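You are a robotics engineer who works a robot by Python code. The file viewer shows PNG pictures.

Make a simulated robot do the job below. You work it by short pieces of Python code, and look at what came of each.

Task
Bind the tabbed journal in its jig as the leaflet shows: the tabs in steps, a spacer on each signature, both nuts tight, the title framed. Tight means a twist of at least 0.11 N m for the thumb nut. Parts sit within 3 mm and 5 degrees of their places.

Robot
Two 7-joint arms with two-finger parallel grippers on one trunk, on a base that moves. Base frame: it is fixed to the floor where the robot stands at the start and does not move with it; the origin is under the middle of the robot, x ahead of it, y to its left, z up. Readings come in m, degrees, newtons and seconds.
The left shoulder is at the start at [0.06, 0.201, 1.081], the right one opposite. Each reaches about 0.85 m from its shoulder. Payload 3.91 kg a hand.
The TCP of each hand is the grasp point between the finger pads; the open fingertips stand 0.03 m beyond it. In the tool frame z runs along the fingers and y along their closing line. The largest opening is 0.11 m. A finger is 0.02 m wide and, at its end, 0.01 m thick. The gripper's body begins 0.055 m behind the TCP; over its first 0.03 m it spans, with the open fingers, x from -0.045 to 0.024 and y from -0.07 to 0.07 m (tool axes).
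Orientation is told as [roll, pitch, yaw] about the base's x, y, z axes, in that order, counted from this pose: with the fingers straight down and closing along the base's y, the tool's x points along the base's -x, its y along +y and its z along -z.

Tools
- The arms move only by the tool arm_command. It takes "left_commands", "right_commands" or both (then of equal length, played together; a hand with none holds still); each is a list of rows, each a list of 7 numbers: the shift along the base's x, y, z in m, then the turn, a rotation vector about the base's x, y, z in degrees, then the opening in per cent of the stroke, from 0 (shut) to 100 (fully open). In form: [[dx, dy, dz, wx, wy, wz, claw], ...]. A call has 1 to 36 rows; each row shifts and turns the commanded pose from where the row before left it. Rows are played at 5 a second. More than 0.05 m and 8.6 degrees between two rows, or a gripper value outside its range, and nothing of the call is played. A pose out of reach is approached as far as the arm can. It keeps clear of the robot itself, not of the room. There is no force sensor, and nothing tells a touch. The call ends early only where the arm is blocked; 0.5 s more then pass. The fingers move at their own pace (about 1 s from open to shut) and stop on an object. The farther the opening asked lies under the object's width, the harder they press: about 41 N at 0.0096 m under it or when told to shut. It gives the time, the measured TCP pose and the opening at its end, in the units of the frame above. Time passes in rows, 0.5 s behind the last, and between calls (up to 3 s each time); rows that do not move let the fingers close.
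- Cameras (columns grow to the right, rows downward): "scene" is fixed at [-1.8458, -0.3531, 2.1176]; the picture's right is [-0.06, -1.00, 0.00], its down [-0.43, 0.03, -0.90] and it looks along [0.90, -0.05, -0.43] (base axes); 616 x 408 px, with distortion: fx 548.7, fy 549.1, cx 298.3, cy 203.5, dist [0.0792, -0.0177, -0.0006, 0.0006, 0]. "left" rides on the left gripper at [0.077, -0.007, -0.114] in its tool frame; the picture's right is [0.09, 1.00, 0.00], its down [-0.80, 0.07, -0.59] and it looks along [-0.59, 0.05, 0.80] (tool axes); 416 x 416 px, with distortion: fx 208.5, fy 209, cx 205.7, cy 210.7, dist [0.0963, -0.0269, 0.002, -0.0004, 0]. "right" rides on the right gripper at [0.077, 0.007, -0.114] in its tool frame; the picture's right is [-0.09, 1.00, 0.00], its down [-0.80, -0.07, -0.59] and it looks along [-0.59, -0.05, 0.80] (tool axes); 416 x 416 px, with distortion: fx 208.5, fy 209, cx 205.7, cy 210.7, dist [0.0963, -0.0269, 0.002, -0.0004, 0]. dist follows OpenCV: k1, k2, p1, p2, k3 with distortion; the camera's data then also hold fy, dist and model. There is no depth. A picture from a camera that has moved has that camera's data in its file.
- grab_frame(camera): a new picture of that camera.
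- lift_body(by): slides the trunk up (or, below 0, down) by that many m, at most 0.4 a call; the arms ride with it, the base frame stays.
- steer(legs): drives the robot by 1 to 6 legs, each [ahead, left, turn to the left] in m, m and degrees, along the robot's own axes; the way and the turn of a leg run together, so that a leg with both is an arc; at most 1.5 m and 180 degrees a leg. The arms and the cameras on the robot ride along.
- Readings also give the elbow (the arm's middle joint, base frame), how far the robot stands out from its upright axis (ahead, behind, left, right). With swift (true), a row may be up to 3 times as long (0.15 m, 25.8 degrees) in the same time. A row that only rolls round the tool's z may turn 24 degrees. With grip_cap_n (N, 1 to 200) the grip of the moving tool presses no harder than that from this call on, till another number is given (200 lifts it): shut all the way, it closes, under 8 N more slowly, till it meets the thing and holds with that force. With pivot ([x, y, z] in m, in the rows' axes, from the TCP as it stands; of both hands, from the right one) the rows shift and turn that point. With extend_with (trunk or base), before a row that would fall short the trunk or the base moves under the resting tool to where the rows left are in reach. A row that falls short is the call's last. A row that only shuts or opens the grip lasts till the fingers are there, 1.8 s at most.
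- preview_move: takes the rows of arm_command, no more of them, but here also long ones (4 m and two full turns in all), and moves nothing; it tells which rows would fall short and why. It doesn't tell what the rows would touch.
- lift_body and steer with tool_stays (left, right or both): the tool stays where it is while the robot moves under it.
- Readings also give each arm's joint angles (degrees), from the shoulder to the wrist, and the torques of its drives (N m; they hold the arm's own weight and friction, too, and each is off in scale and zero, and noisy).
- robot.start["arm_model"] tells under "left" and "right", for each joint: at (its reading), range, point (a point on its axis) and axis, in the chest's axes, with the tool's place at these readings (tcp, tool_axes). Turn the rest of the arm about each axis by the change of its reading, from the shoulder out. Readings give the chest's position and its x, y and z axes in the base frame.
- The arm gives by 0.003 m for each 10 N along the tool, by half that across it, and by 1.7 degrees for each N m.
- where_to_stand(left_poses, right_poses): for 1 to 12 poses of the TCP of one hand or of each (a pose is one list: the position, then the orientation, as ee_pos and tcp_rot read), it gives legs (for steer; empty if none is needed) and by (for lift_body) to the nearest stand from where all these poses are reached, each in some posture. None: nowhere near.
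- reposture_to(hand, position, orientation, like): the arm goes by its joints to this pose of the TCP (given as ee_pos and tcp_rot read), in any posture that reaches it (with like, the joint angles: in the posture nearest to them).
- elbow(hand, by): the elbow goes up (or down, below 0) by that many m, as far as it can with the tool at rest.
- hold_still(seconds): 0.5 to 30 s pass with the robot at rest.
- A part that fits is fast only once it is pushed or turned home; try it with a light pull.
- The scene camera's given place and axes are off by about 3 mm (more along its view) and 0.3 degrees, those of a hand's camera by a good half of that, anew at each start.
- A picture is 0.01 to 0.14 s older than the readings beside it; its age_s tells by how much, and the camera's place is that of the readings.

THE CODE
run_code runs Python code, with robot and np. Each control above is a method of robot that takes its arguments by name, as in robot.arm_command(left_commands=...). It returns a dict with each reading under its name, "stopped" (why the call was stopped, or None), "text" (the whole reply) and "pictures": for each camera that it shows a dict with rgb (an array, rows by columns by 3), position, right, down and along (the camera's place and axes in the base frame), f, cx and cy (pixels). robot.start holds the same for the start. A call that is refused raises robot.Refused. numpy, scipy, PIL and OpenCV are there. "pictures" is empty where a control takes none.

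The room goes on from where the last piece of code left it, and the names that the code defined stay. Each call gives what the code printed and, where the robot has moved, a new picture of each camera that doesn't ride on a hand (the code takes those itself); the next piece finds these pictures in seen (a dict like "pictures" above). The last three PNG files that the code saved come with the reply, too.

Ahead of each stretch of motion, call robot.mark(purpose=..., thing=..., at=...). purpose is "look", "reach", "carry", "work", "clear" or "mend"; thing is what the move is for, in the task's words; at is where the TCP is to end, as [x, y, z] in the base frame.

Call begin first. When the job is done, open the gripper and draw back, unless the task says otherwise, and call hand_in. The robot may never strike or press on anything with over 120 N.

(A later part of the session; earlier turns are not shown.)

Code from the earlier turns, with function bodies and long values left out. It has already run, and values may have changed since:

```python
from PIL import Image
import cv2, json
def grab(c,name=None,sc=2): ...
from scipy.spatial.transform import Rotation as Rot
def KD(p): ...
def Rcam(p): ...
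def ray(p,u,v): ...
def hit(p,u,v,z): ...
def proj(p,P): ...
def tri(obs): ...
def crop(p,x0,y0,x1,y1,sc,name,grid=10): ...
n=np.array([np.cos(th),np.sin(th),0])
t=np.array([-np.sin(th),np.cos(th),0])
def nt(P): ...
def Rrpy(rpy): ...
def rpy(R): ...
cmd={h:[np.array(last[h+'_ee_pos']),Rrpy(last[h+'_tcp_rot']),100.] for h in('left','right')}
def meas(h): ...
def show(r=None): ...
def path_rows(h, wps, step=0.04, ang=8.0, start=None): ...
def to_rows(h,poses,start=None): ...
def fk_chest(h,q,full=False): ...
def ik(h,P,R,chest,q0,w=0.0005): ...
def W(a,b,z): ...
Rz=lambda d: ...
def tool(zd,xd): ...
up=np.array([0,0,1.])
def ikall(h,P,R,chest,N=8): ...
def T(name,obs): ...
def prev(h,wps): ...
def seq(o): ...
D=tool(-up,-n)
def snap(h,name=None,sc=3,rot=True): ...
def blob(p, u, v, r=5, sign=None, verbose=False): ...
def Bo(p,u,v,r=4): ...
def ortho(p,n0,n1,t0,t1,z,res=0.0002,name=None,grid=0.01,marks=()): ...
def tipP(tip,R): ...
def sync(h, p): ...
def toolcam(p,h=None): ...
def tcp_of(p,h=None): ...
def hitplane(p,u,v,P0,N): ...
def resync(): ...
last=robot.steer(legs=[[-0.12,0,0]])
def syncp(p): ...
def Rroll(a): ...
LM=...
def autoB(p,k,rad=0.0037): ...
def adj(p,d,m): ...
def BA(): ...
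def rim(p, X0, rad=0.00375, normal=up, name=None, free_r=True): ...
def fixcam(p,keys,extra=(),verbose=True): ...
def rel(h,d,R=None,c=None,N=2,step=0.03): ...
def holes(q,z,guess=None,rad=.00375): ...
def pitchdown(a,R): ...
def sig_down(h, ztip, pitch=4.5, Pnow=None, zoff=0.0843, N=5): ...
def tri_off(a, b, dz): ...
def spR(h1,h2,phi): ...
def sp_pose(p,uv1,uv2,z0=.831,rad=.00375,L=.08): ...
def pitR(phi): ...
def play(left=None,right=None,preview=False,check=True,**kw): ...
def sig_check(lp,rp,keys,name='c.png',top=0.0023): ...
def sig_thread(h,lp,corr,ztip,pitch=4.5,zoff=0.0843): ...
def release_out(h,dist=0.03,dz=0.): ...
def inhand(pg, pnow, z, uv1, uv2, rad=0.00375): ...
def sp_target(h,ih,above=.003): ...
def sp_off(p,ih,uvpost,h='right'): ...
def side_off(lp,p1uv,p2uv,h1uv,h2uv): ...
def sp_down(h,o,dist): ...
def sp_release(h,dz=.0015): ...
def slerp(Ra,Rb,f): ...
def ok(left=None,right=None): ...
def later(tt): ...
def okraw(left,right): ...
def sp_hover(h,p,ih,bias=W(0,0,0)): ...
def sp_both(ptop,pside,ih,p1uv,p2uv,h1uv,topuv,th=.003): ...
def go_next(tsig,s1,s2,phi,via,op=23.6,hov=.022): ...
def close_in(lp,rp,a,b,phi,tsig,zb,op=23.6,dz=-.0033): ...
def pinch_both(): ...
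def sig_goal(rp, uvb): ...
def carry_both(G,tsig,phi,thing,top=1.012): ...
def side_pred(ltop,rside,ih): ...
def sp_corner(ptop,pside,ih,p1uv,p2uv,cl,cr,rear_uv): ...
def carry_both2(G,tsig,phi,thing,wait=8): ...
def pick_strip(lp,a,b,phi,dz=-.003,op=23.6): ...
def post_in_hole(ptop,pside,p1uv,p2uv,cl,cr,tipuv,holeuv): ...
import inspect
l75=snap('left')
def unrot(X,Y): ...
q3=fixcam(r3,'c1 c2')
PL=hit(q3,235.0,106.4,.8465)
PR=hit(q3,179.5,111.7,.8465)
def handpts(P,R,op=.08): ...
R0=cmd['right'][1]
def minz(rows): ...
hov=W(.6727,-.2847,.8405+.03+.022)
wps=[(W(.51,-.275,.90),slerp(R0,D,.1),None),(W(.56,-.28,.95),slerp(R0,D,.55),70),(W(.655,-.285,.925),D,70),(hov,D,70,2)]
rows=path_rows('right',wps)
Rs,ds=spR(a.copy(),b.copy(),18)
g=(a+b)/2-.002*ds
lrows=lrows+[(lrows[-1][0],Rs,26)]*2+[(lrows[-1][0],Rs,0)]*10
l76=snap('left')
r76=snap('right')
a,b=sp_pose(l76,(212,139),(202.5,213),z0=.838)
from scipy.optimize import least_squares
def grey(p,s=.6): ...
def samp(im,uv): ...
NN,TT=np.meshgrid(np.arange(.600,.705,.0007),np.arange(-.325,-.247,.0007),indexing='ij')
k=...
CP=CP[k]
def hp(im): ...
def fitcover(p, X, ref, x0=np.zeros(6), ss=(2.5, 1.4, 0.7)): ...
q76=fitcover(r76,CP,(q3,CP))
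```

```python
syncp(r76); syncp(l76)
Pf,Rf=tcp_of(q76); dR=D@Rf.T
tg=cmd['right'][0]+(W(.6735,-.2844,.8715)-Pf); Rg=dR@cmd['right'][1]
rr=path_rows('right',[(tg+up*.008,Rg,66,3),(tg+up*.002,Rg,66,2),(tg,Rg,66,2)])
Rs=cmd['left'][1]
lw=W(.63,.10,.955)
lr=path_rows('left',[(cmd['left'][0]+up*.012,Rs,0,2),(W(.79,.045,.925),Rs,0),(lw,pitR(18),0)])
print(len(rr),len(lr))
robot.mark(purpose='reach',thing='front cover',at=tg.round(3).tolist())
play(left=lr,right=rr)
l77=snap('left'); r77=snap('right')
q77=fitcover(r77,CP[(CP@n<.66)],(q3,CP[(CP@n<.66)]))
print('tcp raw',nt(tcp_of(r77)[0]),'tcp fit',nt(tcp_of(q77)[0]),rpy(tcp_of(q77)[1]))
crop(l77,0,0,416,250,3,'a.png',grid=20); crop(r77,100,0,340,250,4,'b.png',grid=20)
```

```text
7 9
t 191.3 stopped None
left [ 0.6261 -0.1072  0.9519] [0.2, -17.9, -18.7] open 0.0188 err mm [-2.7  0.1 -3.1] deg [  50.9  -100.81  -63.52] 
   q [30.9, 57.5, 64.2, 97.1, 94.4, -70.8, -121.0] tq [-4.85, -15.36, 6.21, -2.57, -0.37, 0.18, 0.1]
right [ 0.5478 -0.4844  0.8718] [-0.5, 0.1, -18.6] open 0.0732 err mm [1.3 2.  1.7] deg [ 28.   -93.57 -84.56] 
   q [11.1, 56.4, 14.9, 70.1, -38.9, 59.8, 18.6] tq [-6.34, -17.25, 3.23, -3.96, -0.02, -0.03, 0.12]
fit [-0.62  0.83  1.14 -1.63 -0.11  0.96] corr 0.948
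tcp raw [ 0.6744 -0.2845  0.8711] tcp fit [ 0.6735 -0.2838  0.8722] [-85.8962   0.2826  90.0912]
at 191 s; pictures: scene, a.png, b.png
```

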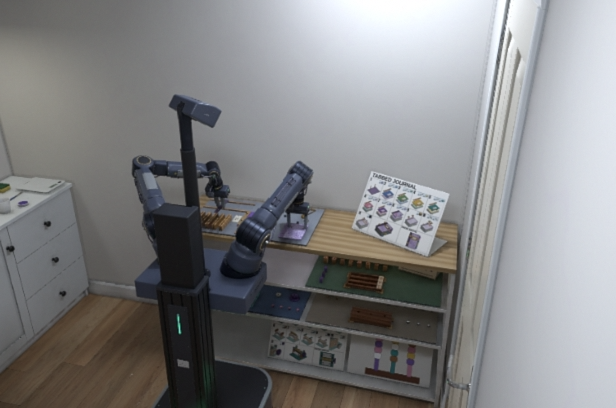

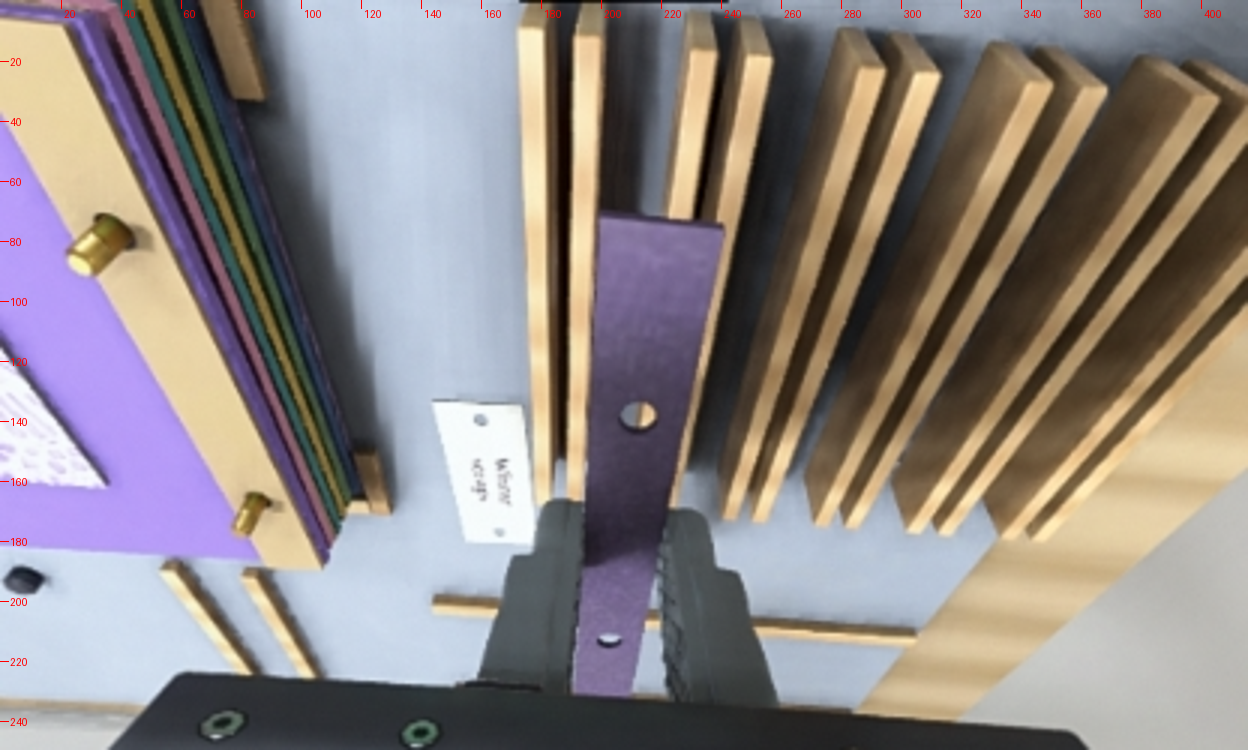

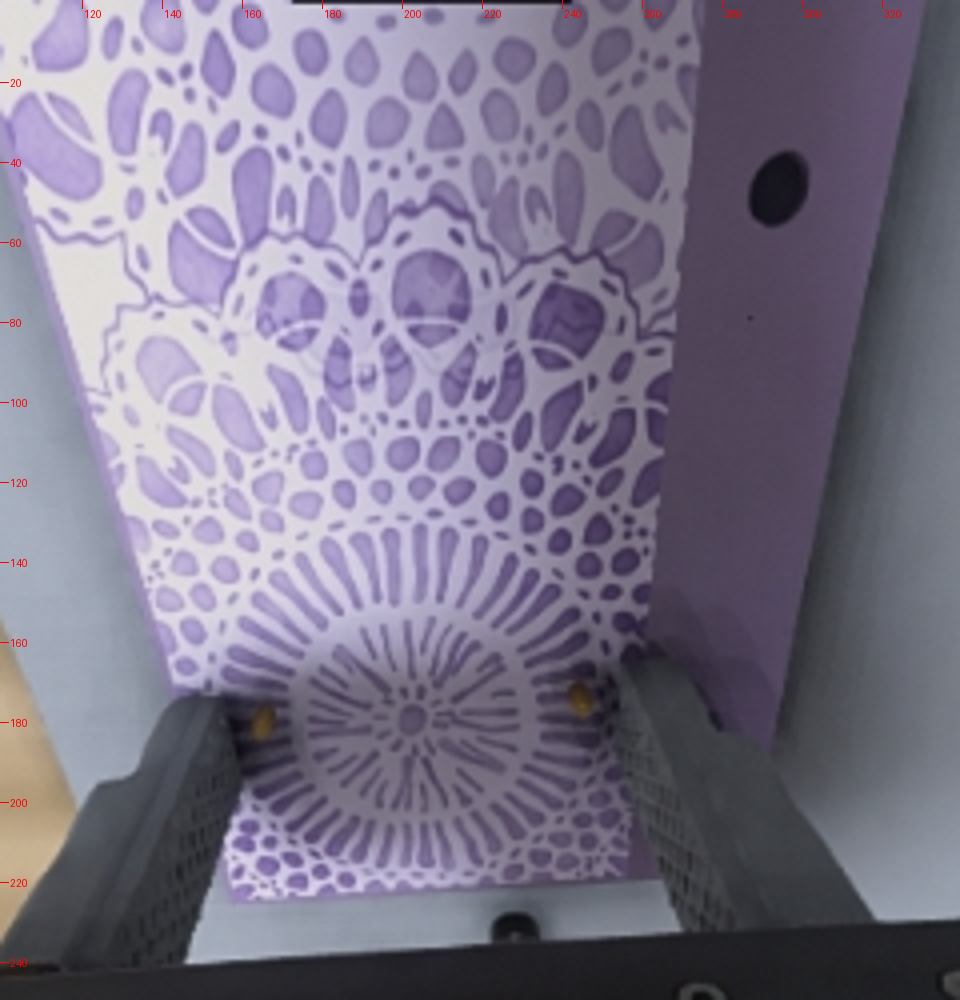

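```python
P=cmd['right'][0]+W(0,-.0005,-.001)
play(right=[(P,cmd['right'][1],66),(P,cmd['right'][1],0)],grip_cap_n=25)
r78=snap('right')
m_=(CP@n<.655)
q78=fitcover(r78,CP[m_],(q3,CP[m_]))
print('tcp raw',nt(tcp_of(r78)[0]),'tcp fit',nt(tcp_of(q78)[0]),rpy(tcp_of(q78)[1]))
crop(r78,100,0,340,250,4,'b.png',grid=20)
```

```text
t 192.7 stopped None
left [ 0.6265 -0.1086  0.9524] [-0.3, -17.9, -18.5] open 0.0188 err mm [-2.3 -1.3 -2.6] deg [  50.56 -100.84  -63.1 ] 
   q [31.2, 57.4, 64.4, 97.3, 94.5, -70.5, -121.0] tq [-4.97, -15.19, 6.88, -2.71, -0.27, 0.17, 0.06]
right [ 0.5464 -0.4846  0.8724] [-0.5, 0.1, -18.6] open 0.0625 err mm [0.1 2.3 3.3] deg [ 28.   -93.57 -84.56] 
   q [11.2, 56.5, 14.9, 69.9, -38.9, 59.8, 18.5] tq [-5.8, -16.17, 2.9, -4.12, -0.03, 0.07, 0.07]
fit [-0.67  0.87  0.52  0.96  1.27 -0.73] corr 0.948
tcp raw [ 0.6739 -0.2847  0.8708] tcp fit [ 0.6732 -0.284   0.8714] [-85.8554   0.4614  90.0649]
at 193 s; pictures: scene, b.png
```

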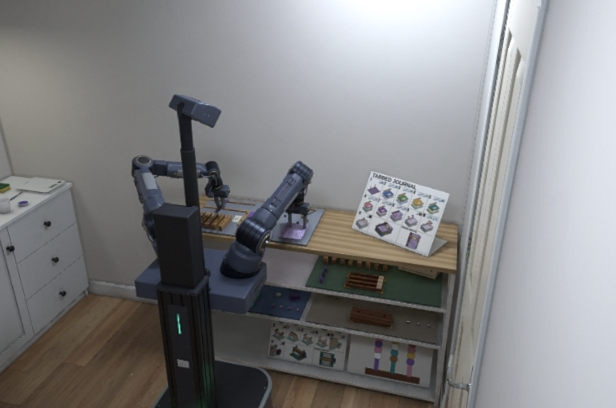

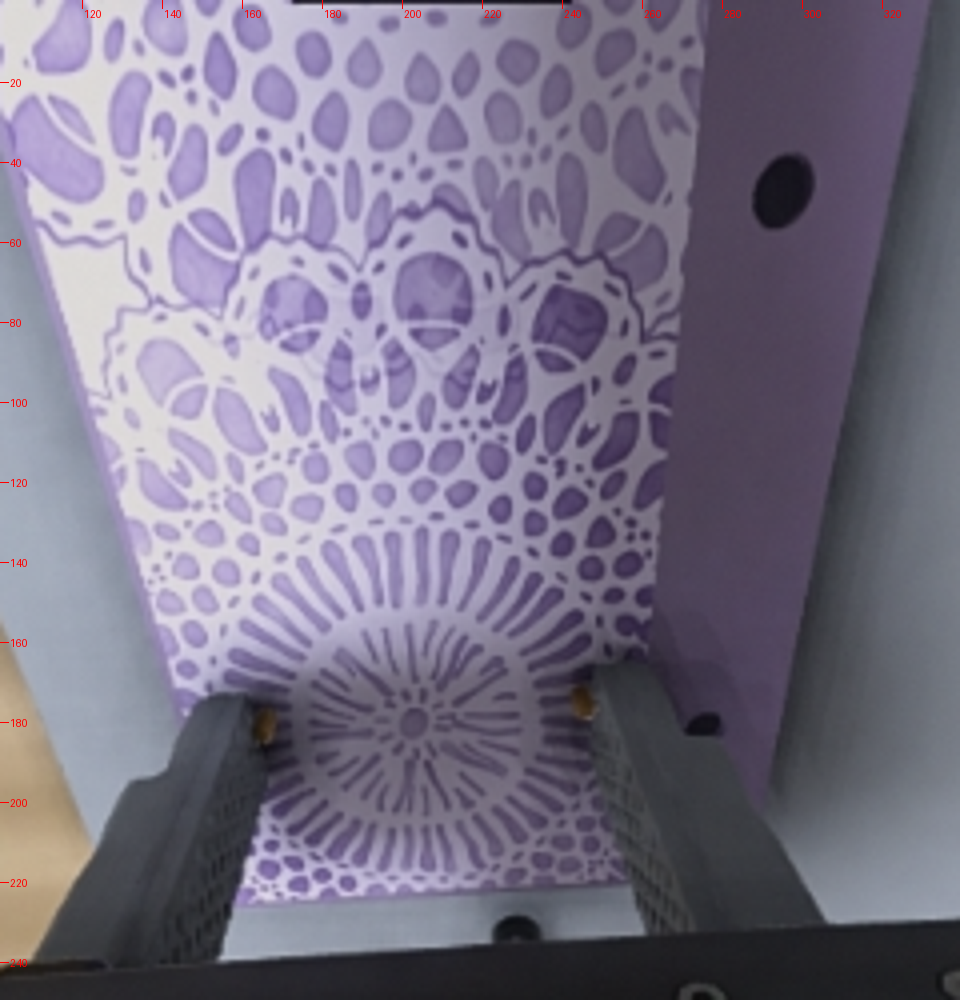

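```python
def cover_in_hand(p,x0=np.zeros(6)):
    # camera pose in the cover's own (rest) coordinates
    pp=dict(q78); pp['rgb']=p['rgb']; q=fitcover(pp,CP[m_],(q3,CP[m_]),ss=(2.5,1.2,.7)); return q
tgt=W(.6732,-.284+.2103-.032,.933)
robot.mark(purpose='carry',thing='front cover',at=W(.6732,-.074,.914).round(3).tolist())
P=cmd['right'][0]
play(right=path_rows('right',[(P+up*.006,None,0,2),(P+up*.022,None,0,2)]),quiet=True)
r79=snap('right'); q79=cover_in_hand(r79)
dRot=np.degrees(Rot.from_matrix(Rcam(q79).T@Rcam(q78)).as_rotvec()); print('tilt in hand',nt(dRot),'shift',nt(q79['position']-q78['position']),last['right_opening'])
if np.abs(dRot).max()<2:
    syncp(r79)
    play(right=path_rows('right',[(W(.6732,-.25,.925),D,0),(tgt-t*.02,D,0),(tgt,D,0,2)],step=.03))
    r80=snap('right'); l80=snap('left'); q80=cover_in_hand(r80)
    crop(r80,180,0,416,250,4,'b.png',grid=20); crop(l80,0,0,200,250,4,'a.png',grid=20)
else: crop(r79,100,0,340,250,4,'b.png',grid=20)
```

```text
fit [ 0.05  0.    0.03  0.01 -0.38 -0.03] corr 0.95
tilt in hand [-0.0076  0.0205  0.0018] shift [0.0001 0.     0.    ] 0.0625
t 196.5 stopped None
left [ 0.6269 -0.1081  0.9523] [-0.4, -18.1, -18.5] open 0.0188 err mm [-1.9 -0.8 -2.7] deg [  50.55 -101.05  -62.93] 
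   q [31.2, 57.5, 64.4, 97.3, 94.4, -70.4, -121.0] tq [-4.61, -15.6, 6.74, -2.62, -0.28, 0.19, 0.1]
right [ 0.6041 -0.316   0.9351] [-0.1, 0.2, -18.5] open 0.0625 err mm [ 0.3 -0.   2.1] deg [ 28.42 -93.17 -84.93] 
   q [-8.3, 60.2, 16.7, 62.9, -36.1, 69.3, 33.9] tq [-6.48, -17.88, 3.38, -4.77, 0.06, 0.06, 0.06]
fit [ 0.05 -0.    0.06 -0.04 -0.39 -0.06] corr 0.968
at 197 s; pictures: scene, b.png, a.png
```

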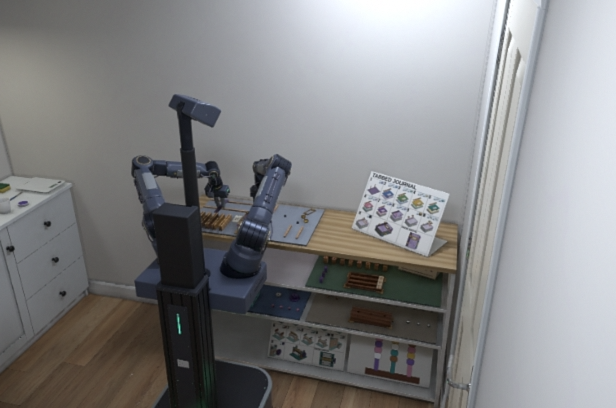

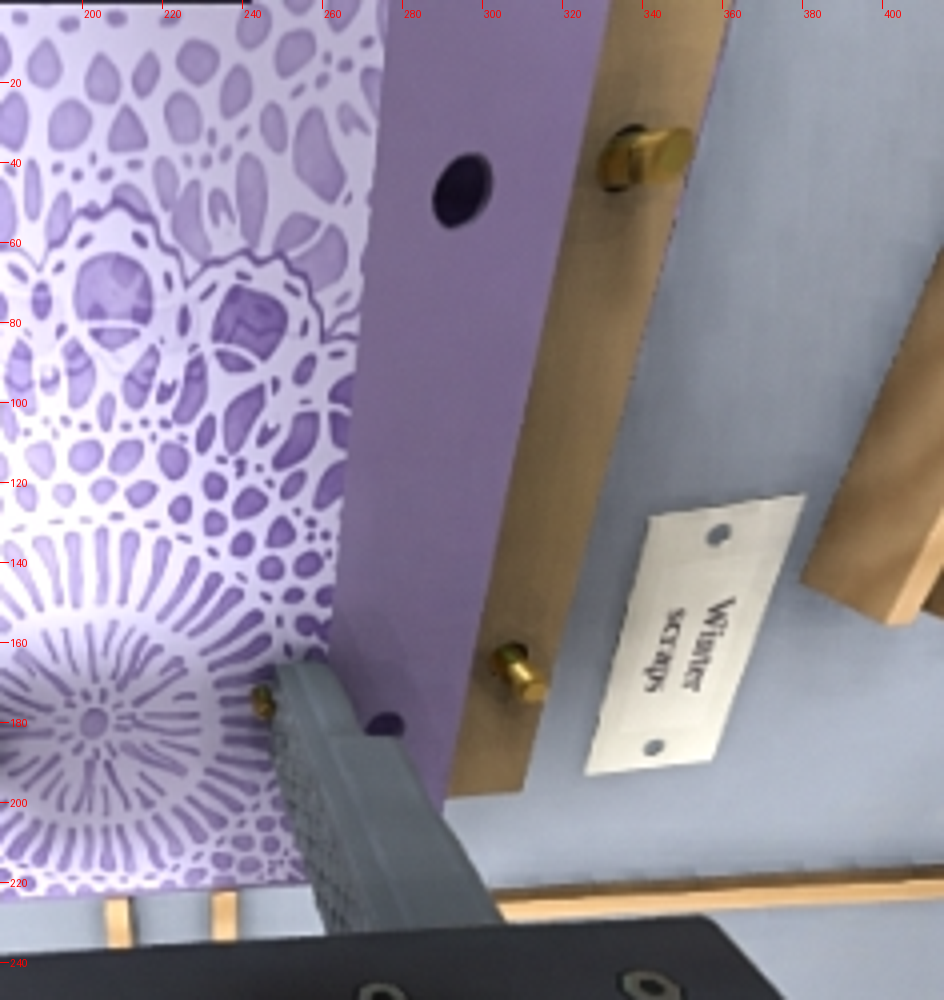

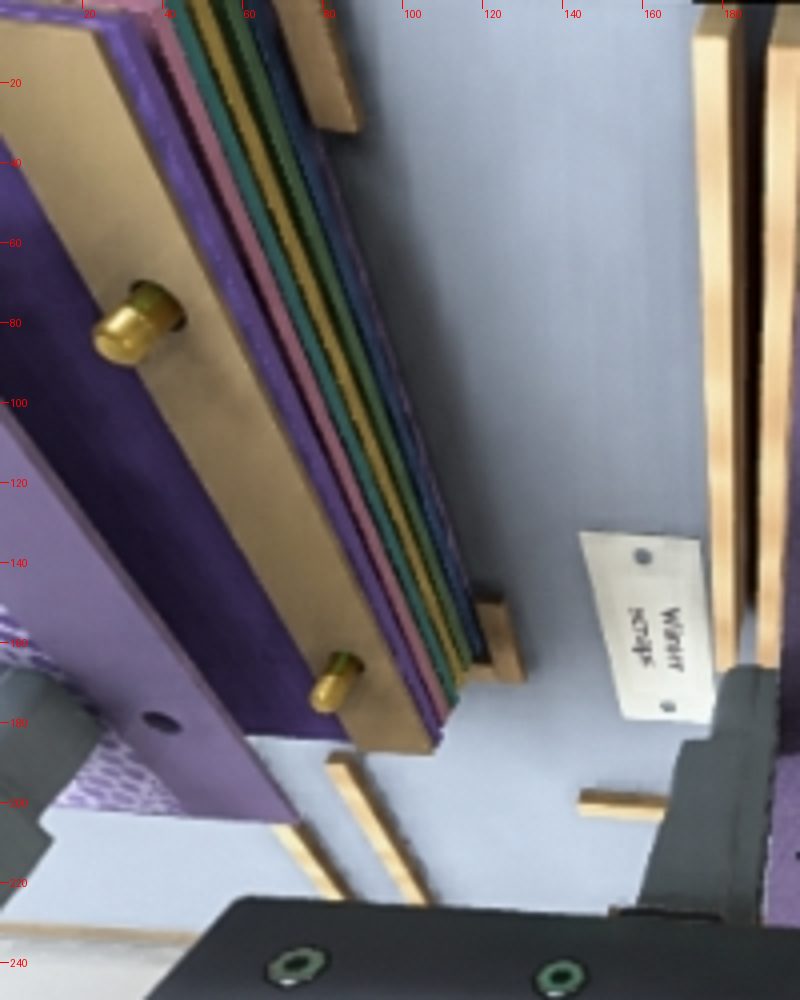

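```python
def zooms(items,name,r=16,sc=14):
    from PIL import ImageDraw
    ims=[]
    for it in items:
        p,u,v=it[:3]; x0=int(round(u))-r;y0=int(round(v))-r
        pad=np.pad(p['rgb'],((r,r),(r,r),(0,0)))[y0+r:y0+3*r,x0+r:x0+3*r]
        im=Image.fromarray(pad).resize((2*r*sc,2*r*sc),Image.BICUBIC); d=ImageDraw.Draw(im)
        for x in range((x0//5+1)*5,x0+2*r,5):
            X=(x-x0+.5)*sc; d.line([(X,0),(X,8)],fill=(255,0,0)); d.text((X+2,8),str(x),fill=(255,0,0))
        for y in range((y0//5+1)*5,y0+2*r,5):
            Y_=(y-y0+.5)*sc; d.line([(0,Y_),(8,Y_)],fill=(255,0,0)); d.text((10,Y_-5),str(y),fill=(255,0,0))
        for pl in it[3:]:
            for uv in pl:
                X=(uv[0]-x0+.5)*sc;Y_=(uv[1]-y0+.5)*sc; d.ellipse([X-1,Y_-1,X+1,Y_+1],fill=(0,255,0))
        ims.append(np.array(im))
    while len(ims)%2 and len(ims)>3: ims.append(ims[0]*0)
    img=np.hstack(ims) if len(ims)<=3 else np.vstack([np.hstack(ims[:len(ims)//2]),np.hstack(ims[len(ims)//2:])])
    Image.fromarray(img).save(name)
def circ(c,r,N=24):
    a=np.linspace(0,2*np.pi,N,endpoint=False); return c+r*(np.outer(np.cos(a),n)+np.outer(np.sin(a),t))
qr=fixcam(r80,'k1 k2',[('p1',(347.5,37)),('p2',(312.5,171.3))]); ql=fixcam(l80,'k1 k2',[('p1',(28.3,85.8)),('p2',(80,174.3))])
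def postm(q,k): return [proj(q,circ(LM[k],.00275)),proj(q,circ(LM[k]-up*.015,.0038))]
zooms([(qr,342,38,*postm(qr,'p1')),(qr,310,168,*postm(qr,'p2')),(ql,33,81,*postm(ql,'p1')),(ql,83,170,*postm(ql,'p2'))],'a.png',sc=18)
```

```text
fix [ 1.6  0.5  0.2  0.2 -2.7  0.7] res [-0.1 -0.5 -0.2 -0.3  0.3  0.1 -0.1  0.5]
fix [ 0.8  1.6 -0.3 -0.6 -0.1 -1.3] res [-0.   0.2 -0.1 -2.6  0.1 -0.2  0.1  1.2]
at 197 s; pictures: a.png
```

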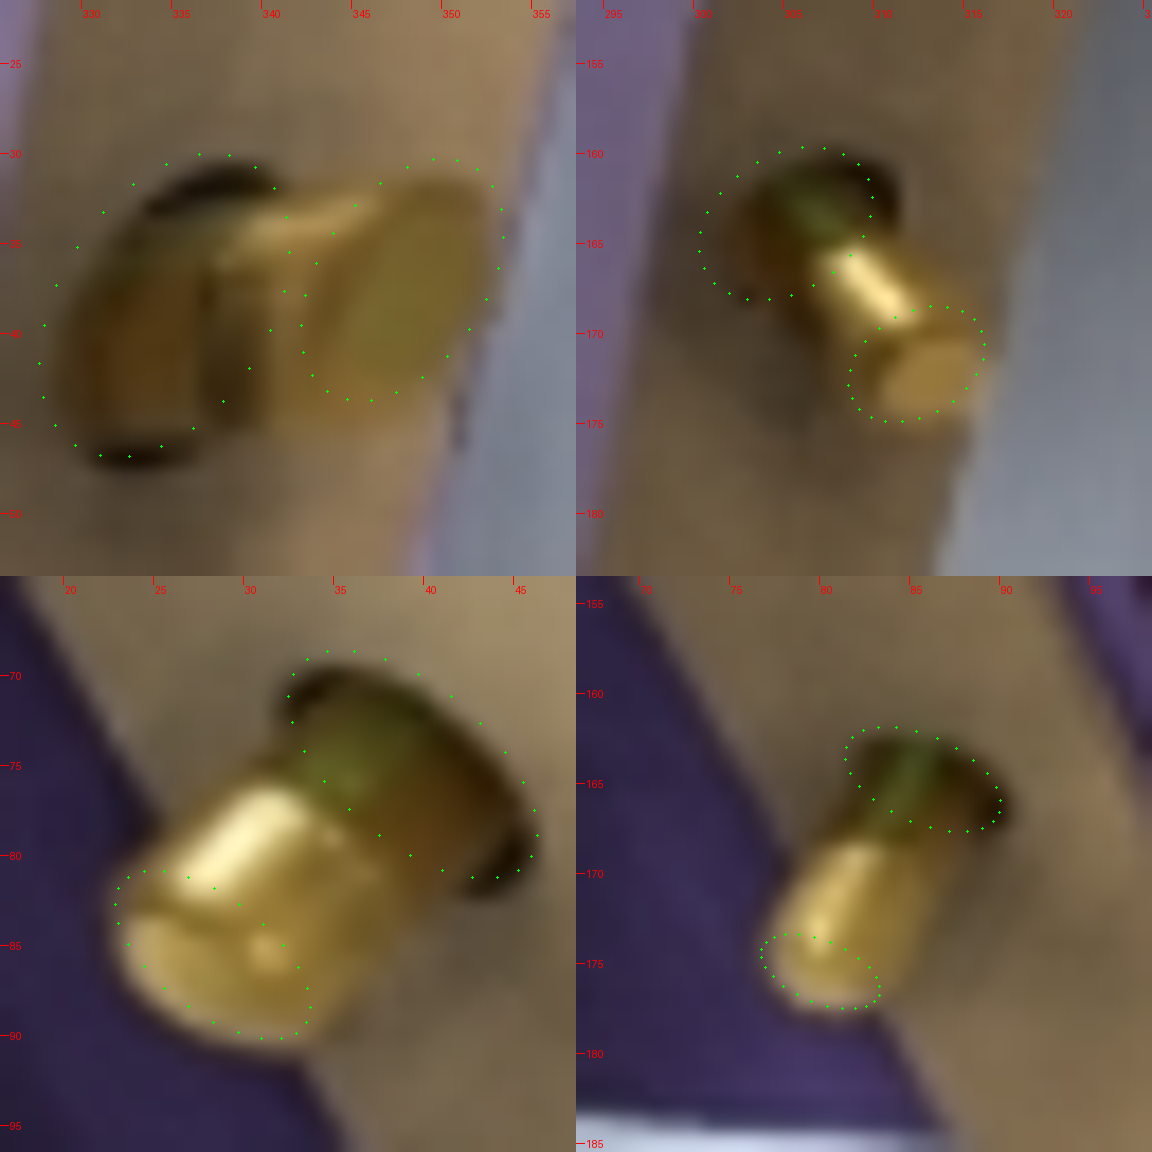

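```python
U=dict(r1=(348.3,37.0),r2=(313.0,172.2),l1=(27.4,86.6),l2=(79.7,175.8))
qr=fixcam(r80,'k1 k2',[('p1',U['r1']),('p2',U['r2'])]); ql=fixcam(l80,'k1',[('p1',U['l1']),('p2',U['l2'])])
# cover holes in the right camera's frame
c1r,_=rim(q80,LM['c1']); print('c1 in cover frame',nt(c1r),_)
Hc=[(X-q80['position'])@Rcam(q80).T for X in(c1r,LM['c2'])]; Nc=Rcam(q80)@up
Hw=[qr['position']+h_@Rcam(qr) for h_ in Hc]; Nw=Nc@Rcam(qr)
print('holes',nt(Hw[0]),nt(Hw[1]),'normal',nt(Nw)); print('c2 by left',proj(ql,Hw[1]),blob(l80,39.5,179.5,7))
for k,uv in(('p1',U['r1']),('p2',U['r2'])): print(k,nt(hit(qr,*uv,.8945)))
X2=T('c2 tri',[(qr,*proj(qr,Hw[1])[0]),(ql,*blob(l80,39.5,179.5,7))])
T('p1',[(qr,*U['r1']),(ql,*U['l1'])]);T('p2',[(qr,*U['r2']),(ql,*U['l2'])])
print('tcp',nt(tcp_of(r80)[0]),nt(cmd['right'][0]))
```

```text
fix [ 1.3  0.3 -0.5 -0.7 -1.4  0.4] res [ 0.1 -0.3 -0.1 -0.1  0.2  0.3 -0.3 -0. ]
fix [ 0.6  1.9 -0.9 -1.1  1.8 -0. ] res [-0.3  0.3  0.2 -0.3  0.1  0.2]
c1 in cover frame [ 0.5996 -0.2304  0.8405] 3.6597521524785948
holes [ 0.6007 -0.0509  0.904 ] [ 0.6807 -0.0509  0.9038] normal [ 0.0021 -0.0104  0.9999]
c2 by left [[ 40.1592 180.6906]] (np.float64(39.362409999991925), np.float64(180.20132290114907))
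p1 [ 0.5997 -0.0201  0.8945]
p2 [ 0.6798 -0.0201  0.8945]
c2 tri [ 0.6803 -0.0511  0.904 ] [array([-0.15, -0.34]), array([0.17, 0.3 ])]
p1 [ 0.5998 -0.0201  0.8947] [array([0.05, 0.31]), array([-0.2 , -0.26])]
p2 [ 0.6797 -0.0202  0.8946] [array([-0.07, -0.15]), array([0.06, 0.13])]
tcp [ 0.6738 -0.1064  0.9337] [ 0.6732 -0.1057  0.933 ]
at 197 s; pictures: none, as the robot has not moved
```

```python
P=cmd['right'][0]+W(-.0008,.0309,-.0045)
play(right=path_rows('right',[(P-t*.006+up*.002,None,0,2),(P,None,0,2)]))
r81=snap('right'); l81=snap('left')
ql1=dict(ql); ql1['rgb']=l81['rgb']
print('left drift k1',blob(l80,160,138.5,5),blob(l81,160,138.5,5))
u1=blob(l81,*proj(ql,LM['p1']+up*.005)[0],11); u2=blob(l81,*proj(ql,LM['p2']+up*.005)[0],8); print(u1,u2)
qr1=fixcam(r81,'k1 k2')
Hw=[qr1['position']+h_@Rcam(qr1) for h_ in Hc]; print('holes by right',nt(Hw[0]),nt(Hw[1]))
for k,u in(('p1',u1),('p2',u2)): print(k,'by left',nt(hit(ql,*u,.8995)))
zooms([(r81,294,47),(r81,275,181),(l81,*u1),(l81,*u2)],'a.png',sc=16)
```

```text
t 197.8 stopped None
left [ 0.6269 -0.1081  0.9523] [-0.4, -18.1, -18.5] open 0.0188 err mm [-1.9 -0.8 -2.7] deg [  50.55 -101.05  -62.93] 
   q [31.2, 57.5, 64.4, 97.3, 94.4, -70.4, -121.0] tq [-4.81, -15.82, 6.86, -2.6, -0.3, 0.17, 0.06]
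right [ 0.6118 -0.2875  0.9311] [-0.1, 0.2, -18.5] open 0.0625 err mm [-1.1 -1.1  2.6] deg [ 28.42 -93.17 -84.93] 
   q [-11.4, 62.7, 16.4, 60.7, -35.9, 69.6, 36.1] tq [-6.91, -17.62, 3.32, -5.07, 0.08, 0.04, 0.1]
left drift k1 (np.float64(160.2147927065317), np.float64(138.73601785451447)) (np.float64(160.24690737735557), np.float64(138.72856531533202))
(np.float64(20.015228848085265), np.float64(87.34399632167508)) (np.float64(74.54197427697294), np.float64(178.20542037978657))
fix [ 0.2  0.2  0.2 -0.3  0.3  0.1] res [ 0.1  0.  -0.1  0. ]
holes by right [ 0.5982 -0.0219  0.8999] [ 0.6782 -0.0219  0.8999]
p1 by left [ 0.5984 -0.0211  0.8995]
p2 by left [ 0.678  -0.0223  0.8995]
at 198 s; pictures: scene, a.png
```

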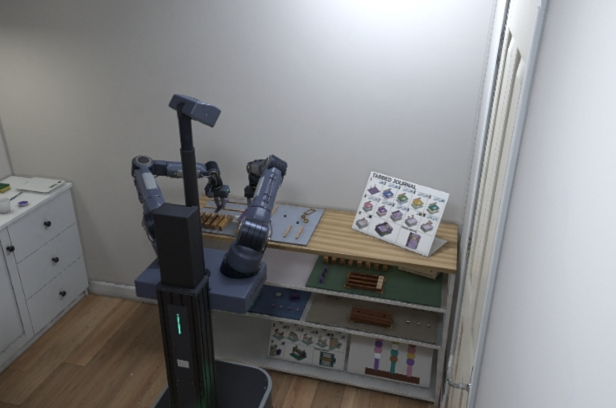

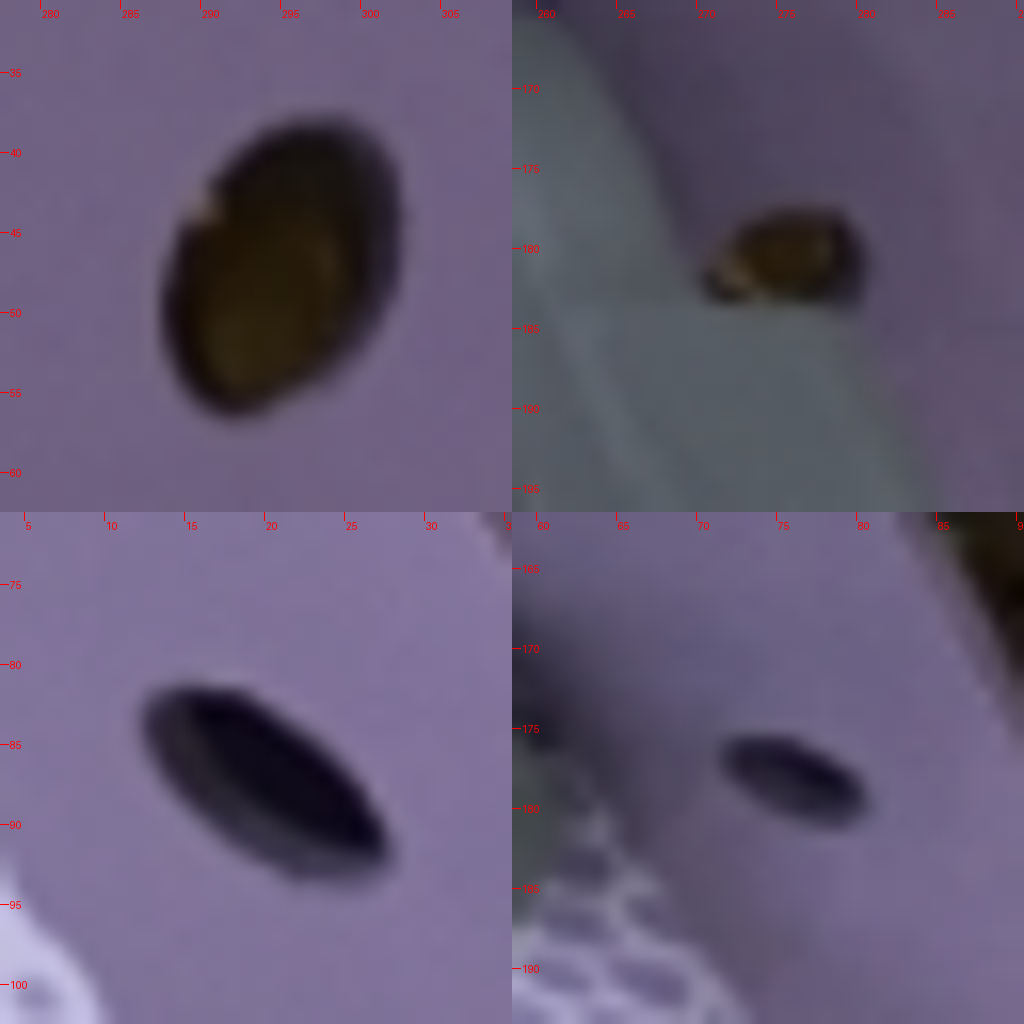

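```python
def solve_cover(uL1,uL2,uP1,rpic,uP2=None):
    # right camera = qr moved by a translation and small turn; seen: k1,k2 (same residual), post 1 through the hole, holes from the left
    ks=['k1','k2']; base={k:np.array(autoB(qr,k,.0026))-proj(qr,LM[k])[0] for k in ks}
    q0=fixcam(rpic,'k1 k2',verbose=False); ob={k:np.array(autoB(q0,k,.0026))-base[k] for k in ks}
    qq=dict(qr); qq['rgb']=rpic['rgb']; qq['position']=q0['position']
    P1=hit(qr,*U['r1'],.8946); L=[hit(ql,*U['l1'],.8946),hit(ql,*U['l2'],.8946)]; dl=[L[0]-P1,L[1]-hit(qr,*U['r2'],.8946)]
    def f(d):
        q=adj(qq,d,np.zeros(6)); H=[q['position']+h_@Rcam(q) for h_ in Hc]
        r=[d[3:]/2,d[:3]/5]+[(proj(q,LM[k])[0]-ob[k])/.2 for k in ks]+[(proj(ql,H[0]+dl[0])[0]-uL1)/.3,(proj(ql,H[1]+dl[1])[0]-uL2)/.3]
        if uP1 is not None: r.append((proj(q,P1)[0]-uP1)/.6)
        return np.concatenate(r)
    s=least_squares(f,np.zeros(6)); q=adj(qq,s.x,np.zeros(6)); H=[q['position']+h_@Rcam(q) for h_ in Hc]
    print('d',s.x.round(1),'res',s.fun[6:].round(1)); o=[P1-H[0],hit(qr,*U['r2'],.8946)-H[1]]
    print('post - hole mm',(nt(o[0])*1000).round(2),(nt(o[1])*1000).round(2)); return o,q
o,q=solve_cover((20.1,87.4),(76.2,178.3),(294.0,50.0),r81)
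o2,q=solve_cover((20.1,87.4),(76.2,178.3),None,r81)
print(proj(q,LM['p1']),proj(q,LM['p2']))
```

```text
d [ 0.4  0.5 -0.7  0.8  3.1  0.9] res [-0.3  1.1  0.1  0.7  0.8  1.5 -1.6 -0.3  0.4 -0.1]
post - hole mm [ 1.14  1.25 -4.54] [ 1.26  1.35 -4.62]
d [ 0.5  0.3 -0.8  0.4  3.3  0.4] res [-0.1  1.   0.1  0.7  0.7  1.5 -1.6 -0.3]
post - hole mm [ 1.08  1.33 -4.46] [ 1.2   1.39 -4.54]
[[294.7468  50.0317]] [[275.4156 180.5458]]
at 198 s; pictures: none, as the robot has not moved
```

```python
P=cmd['right'][0]+W(.00115,.0013,0)
play(right=path_rows('right',[(P-up*.0005,None,0,1),(P-up*.0055,None,0,3)]))
r82=snap('right'); l82=snap('left')
u1=blob(l82,*proj(ql,LM['p1'])[0],11); u2=blob(l82,*proj(ql,LM['p2'])[0],7); print(u1,u2)
zooms([(r82,294,47),(r82,275,181),(l82,*U['l1']),(l82,*U['l2'])],'a.png',sc=16)
```

```text
t 198.9 stopped None
left [ 0.6269 -0.1081  0.9523] [-0.4, -18.1, -18.5] open 0.0188 err mm [-1.9 -0.8 -2.7] deg [  50.55 -101.05  -62.93] 
   q [31.2, 57.5, 64.4, 97.3, 94.4, -70.4, -121.0] tq [-4.65, -15.95, 6.86, -2.51, -0.31, 0.19, 0.04]
right [ 0.6126 -0.2858  0.9253] [-0.1, 0.2, -18.5] open 0.0625 err mm [-1.8 -0.2  2.3] deg [ 28.42 -93.17 -84.93] 
   q [-11.5, 63.5, 16.2, 60.2, -35.9, 69.3, 36.2] tq [-6.65, -17.8, 3.17, -5.12, 0.04, 0.0, 0.07]
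(np.float64(28.994477704101335), np.float64(86.61893599547648)) (np.float64(79.6610210290764), np.float64(175.54824126279547))
at 199 s; pictures: scene, a.png
```

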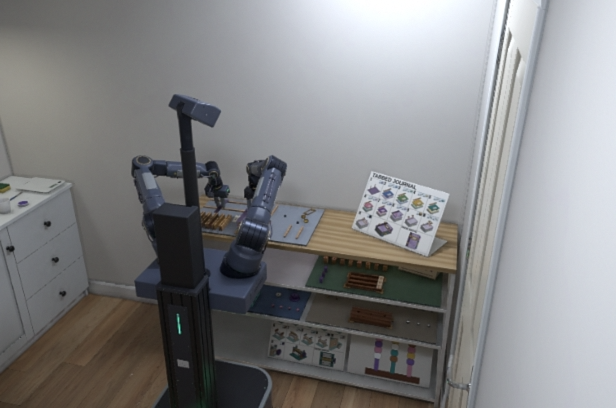

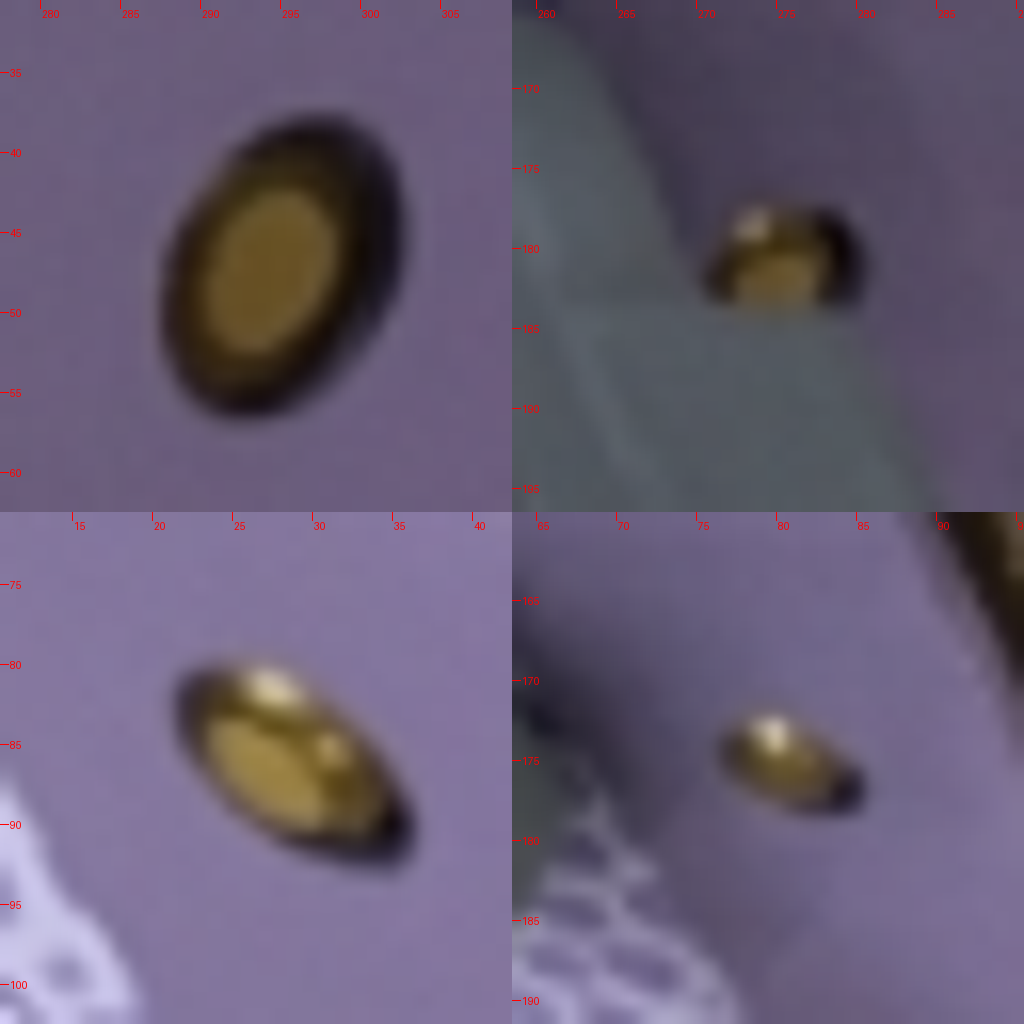

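```python
P=cmd['right'][0]+W(0,-.0004,0)
play(right=path_rows('right',[(P-up*.002,None,0,1),(P-up*.011,None,0,4)]))
r83=snap('right'); l83=snap('left')
print(nt(tcp_of(r82)[0]),nt(tcp_of(r83)[0])); q83=cover_in_hand(r83)
crop(l83,0,0,200,250,4,'a.png',grid=20); crop(r83,180,0,416,250,4,'b.png',grid=20)
```

```text
t 200.2 stopped None
left [ 0.6267 -0.1081  0.9524] [-0.4, -18.1, -18.5] open 0.0188 err mm [-2.1 -0.8 -2.6] deg [  50.55 -101.05  -62.93] 
   q [31.2, 57.5, 64.4, 97.3, 94.4, -70.4, -121.0] tq [-4.85, -15.17, 6.68, -2.63, -0.3, 0.2, 0.05]
right [ 0.6136 -0.2874  0.9152] [-0.3, 0.3, -18.5] open 0.0625 err mm [-0.7 -1.5  3.2] deg [ 28.21 -93.16 -84.8 ] 
   q [-11.3, 64.4, 15.8, 60.2, -36.2, 68.5, 36.1] tq [-5.89, -15.59, 2.9, -4.15, 0.23, -0.21, 0.08]
[ 0.6739 -0.0752  0.924 ] [ 0.6745 -0.0759  0.914 ]
fit [-0.04  0.01 -0.17  0.13  0.42 -0.11] corr 0.963
at 200 s; pictures: scene, a.png, b.png
```

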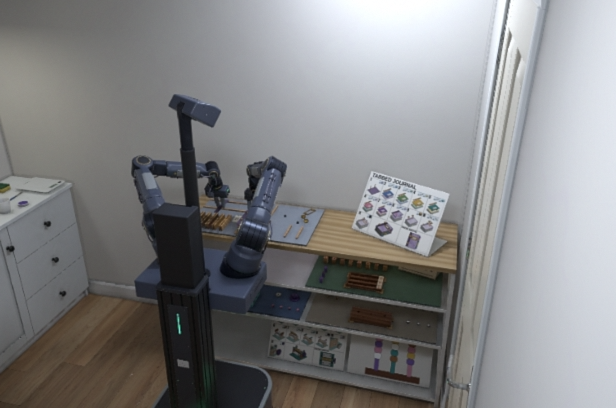

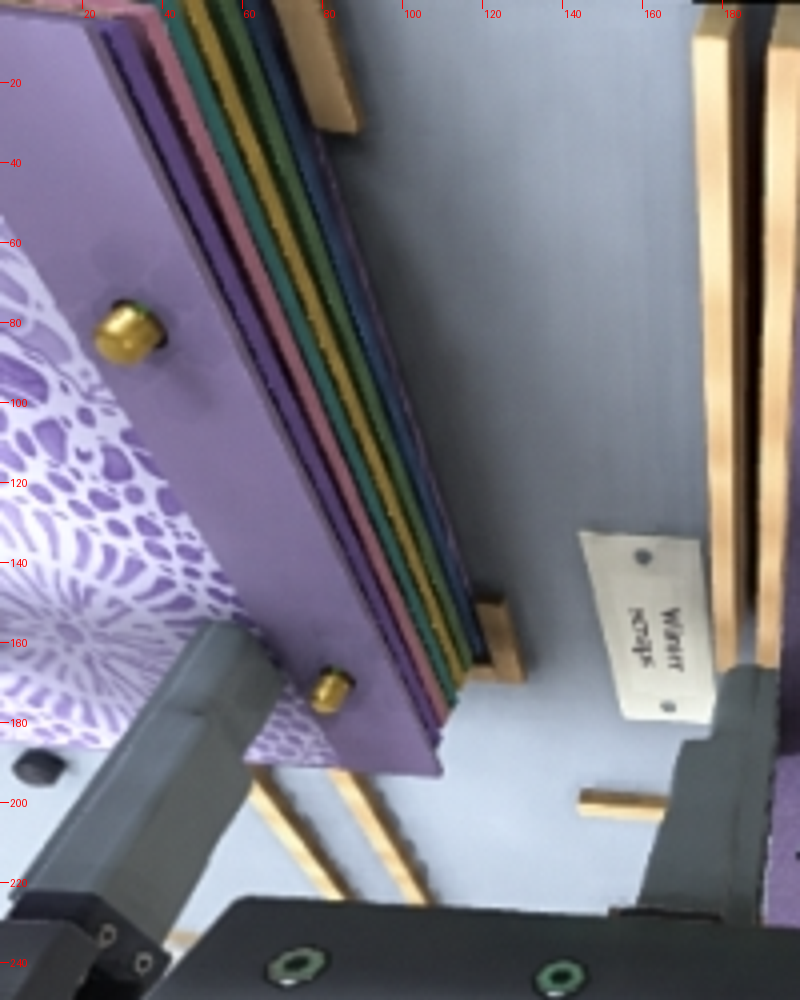

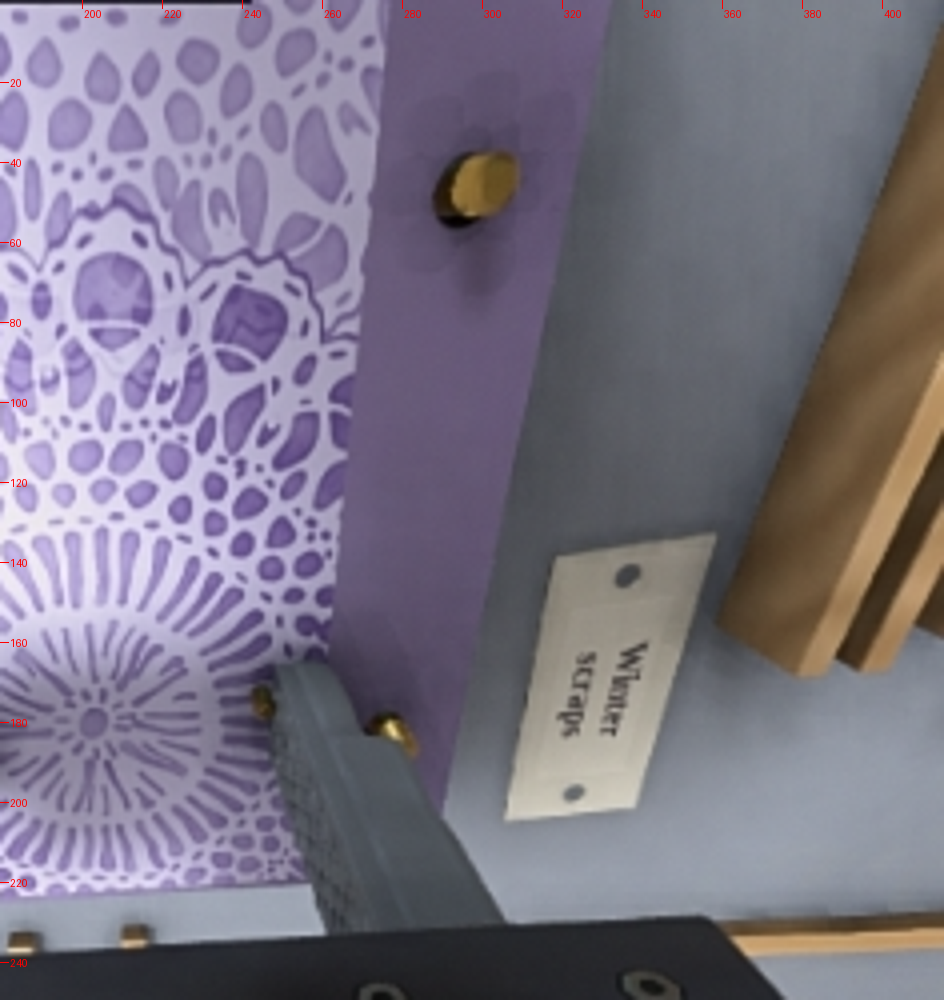

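```python
def hm(q,k,zs): return [proj(q,circ(LM[k]*[1,1,0]+up*z,.0037)) for z in zs]
zooms([(r83,297,46),(r83,277,181),(l83,32,83,*hm(ql,'p1',[.884])),(l83,82,172,*hm(ql,'p2',[.884]))],'a.png',sc=16)
im=np.hstack([l80['rgb'][0:60,0:80],l83['rgb'][0:60,0:80]]); im2=np.hstack([l80['rgb'][145:205,65:145],l83['rgb'][145:205,65:145]])
Image.fromarray(np.vstack([im,im2])).resize((160*9,120*9),Image.BICUBIC).save('b.png')
```

```text
at 200 s; pictures: a.png, b.png
```

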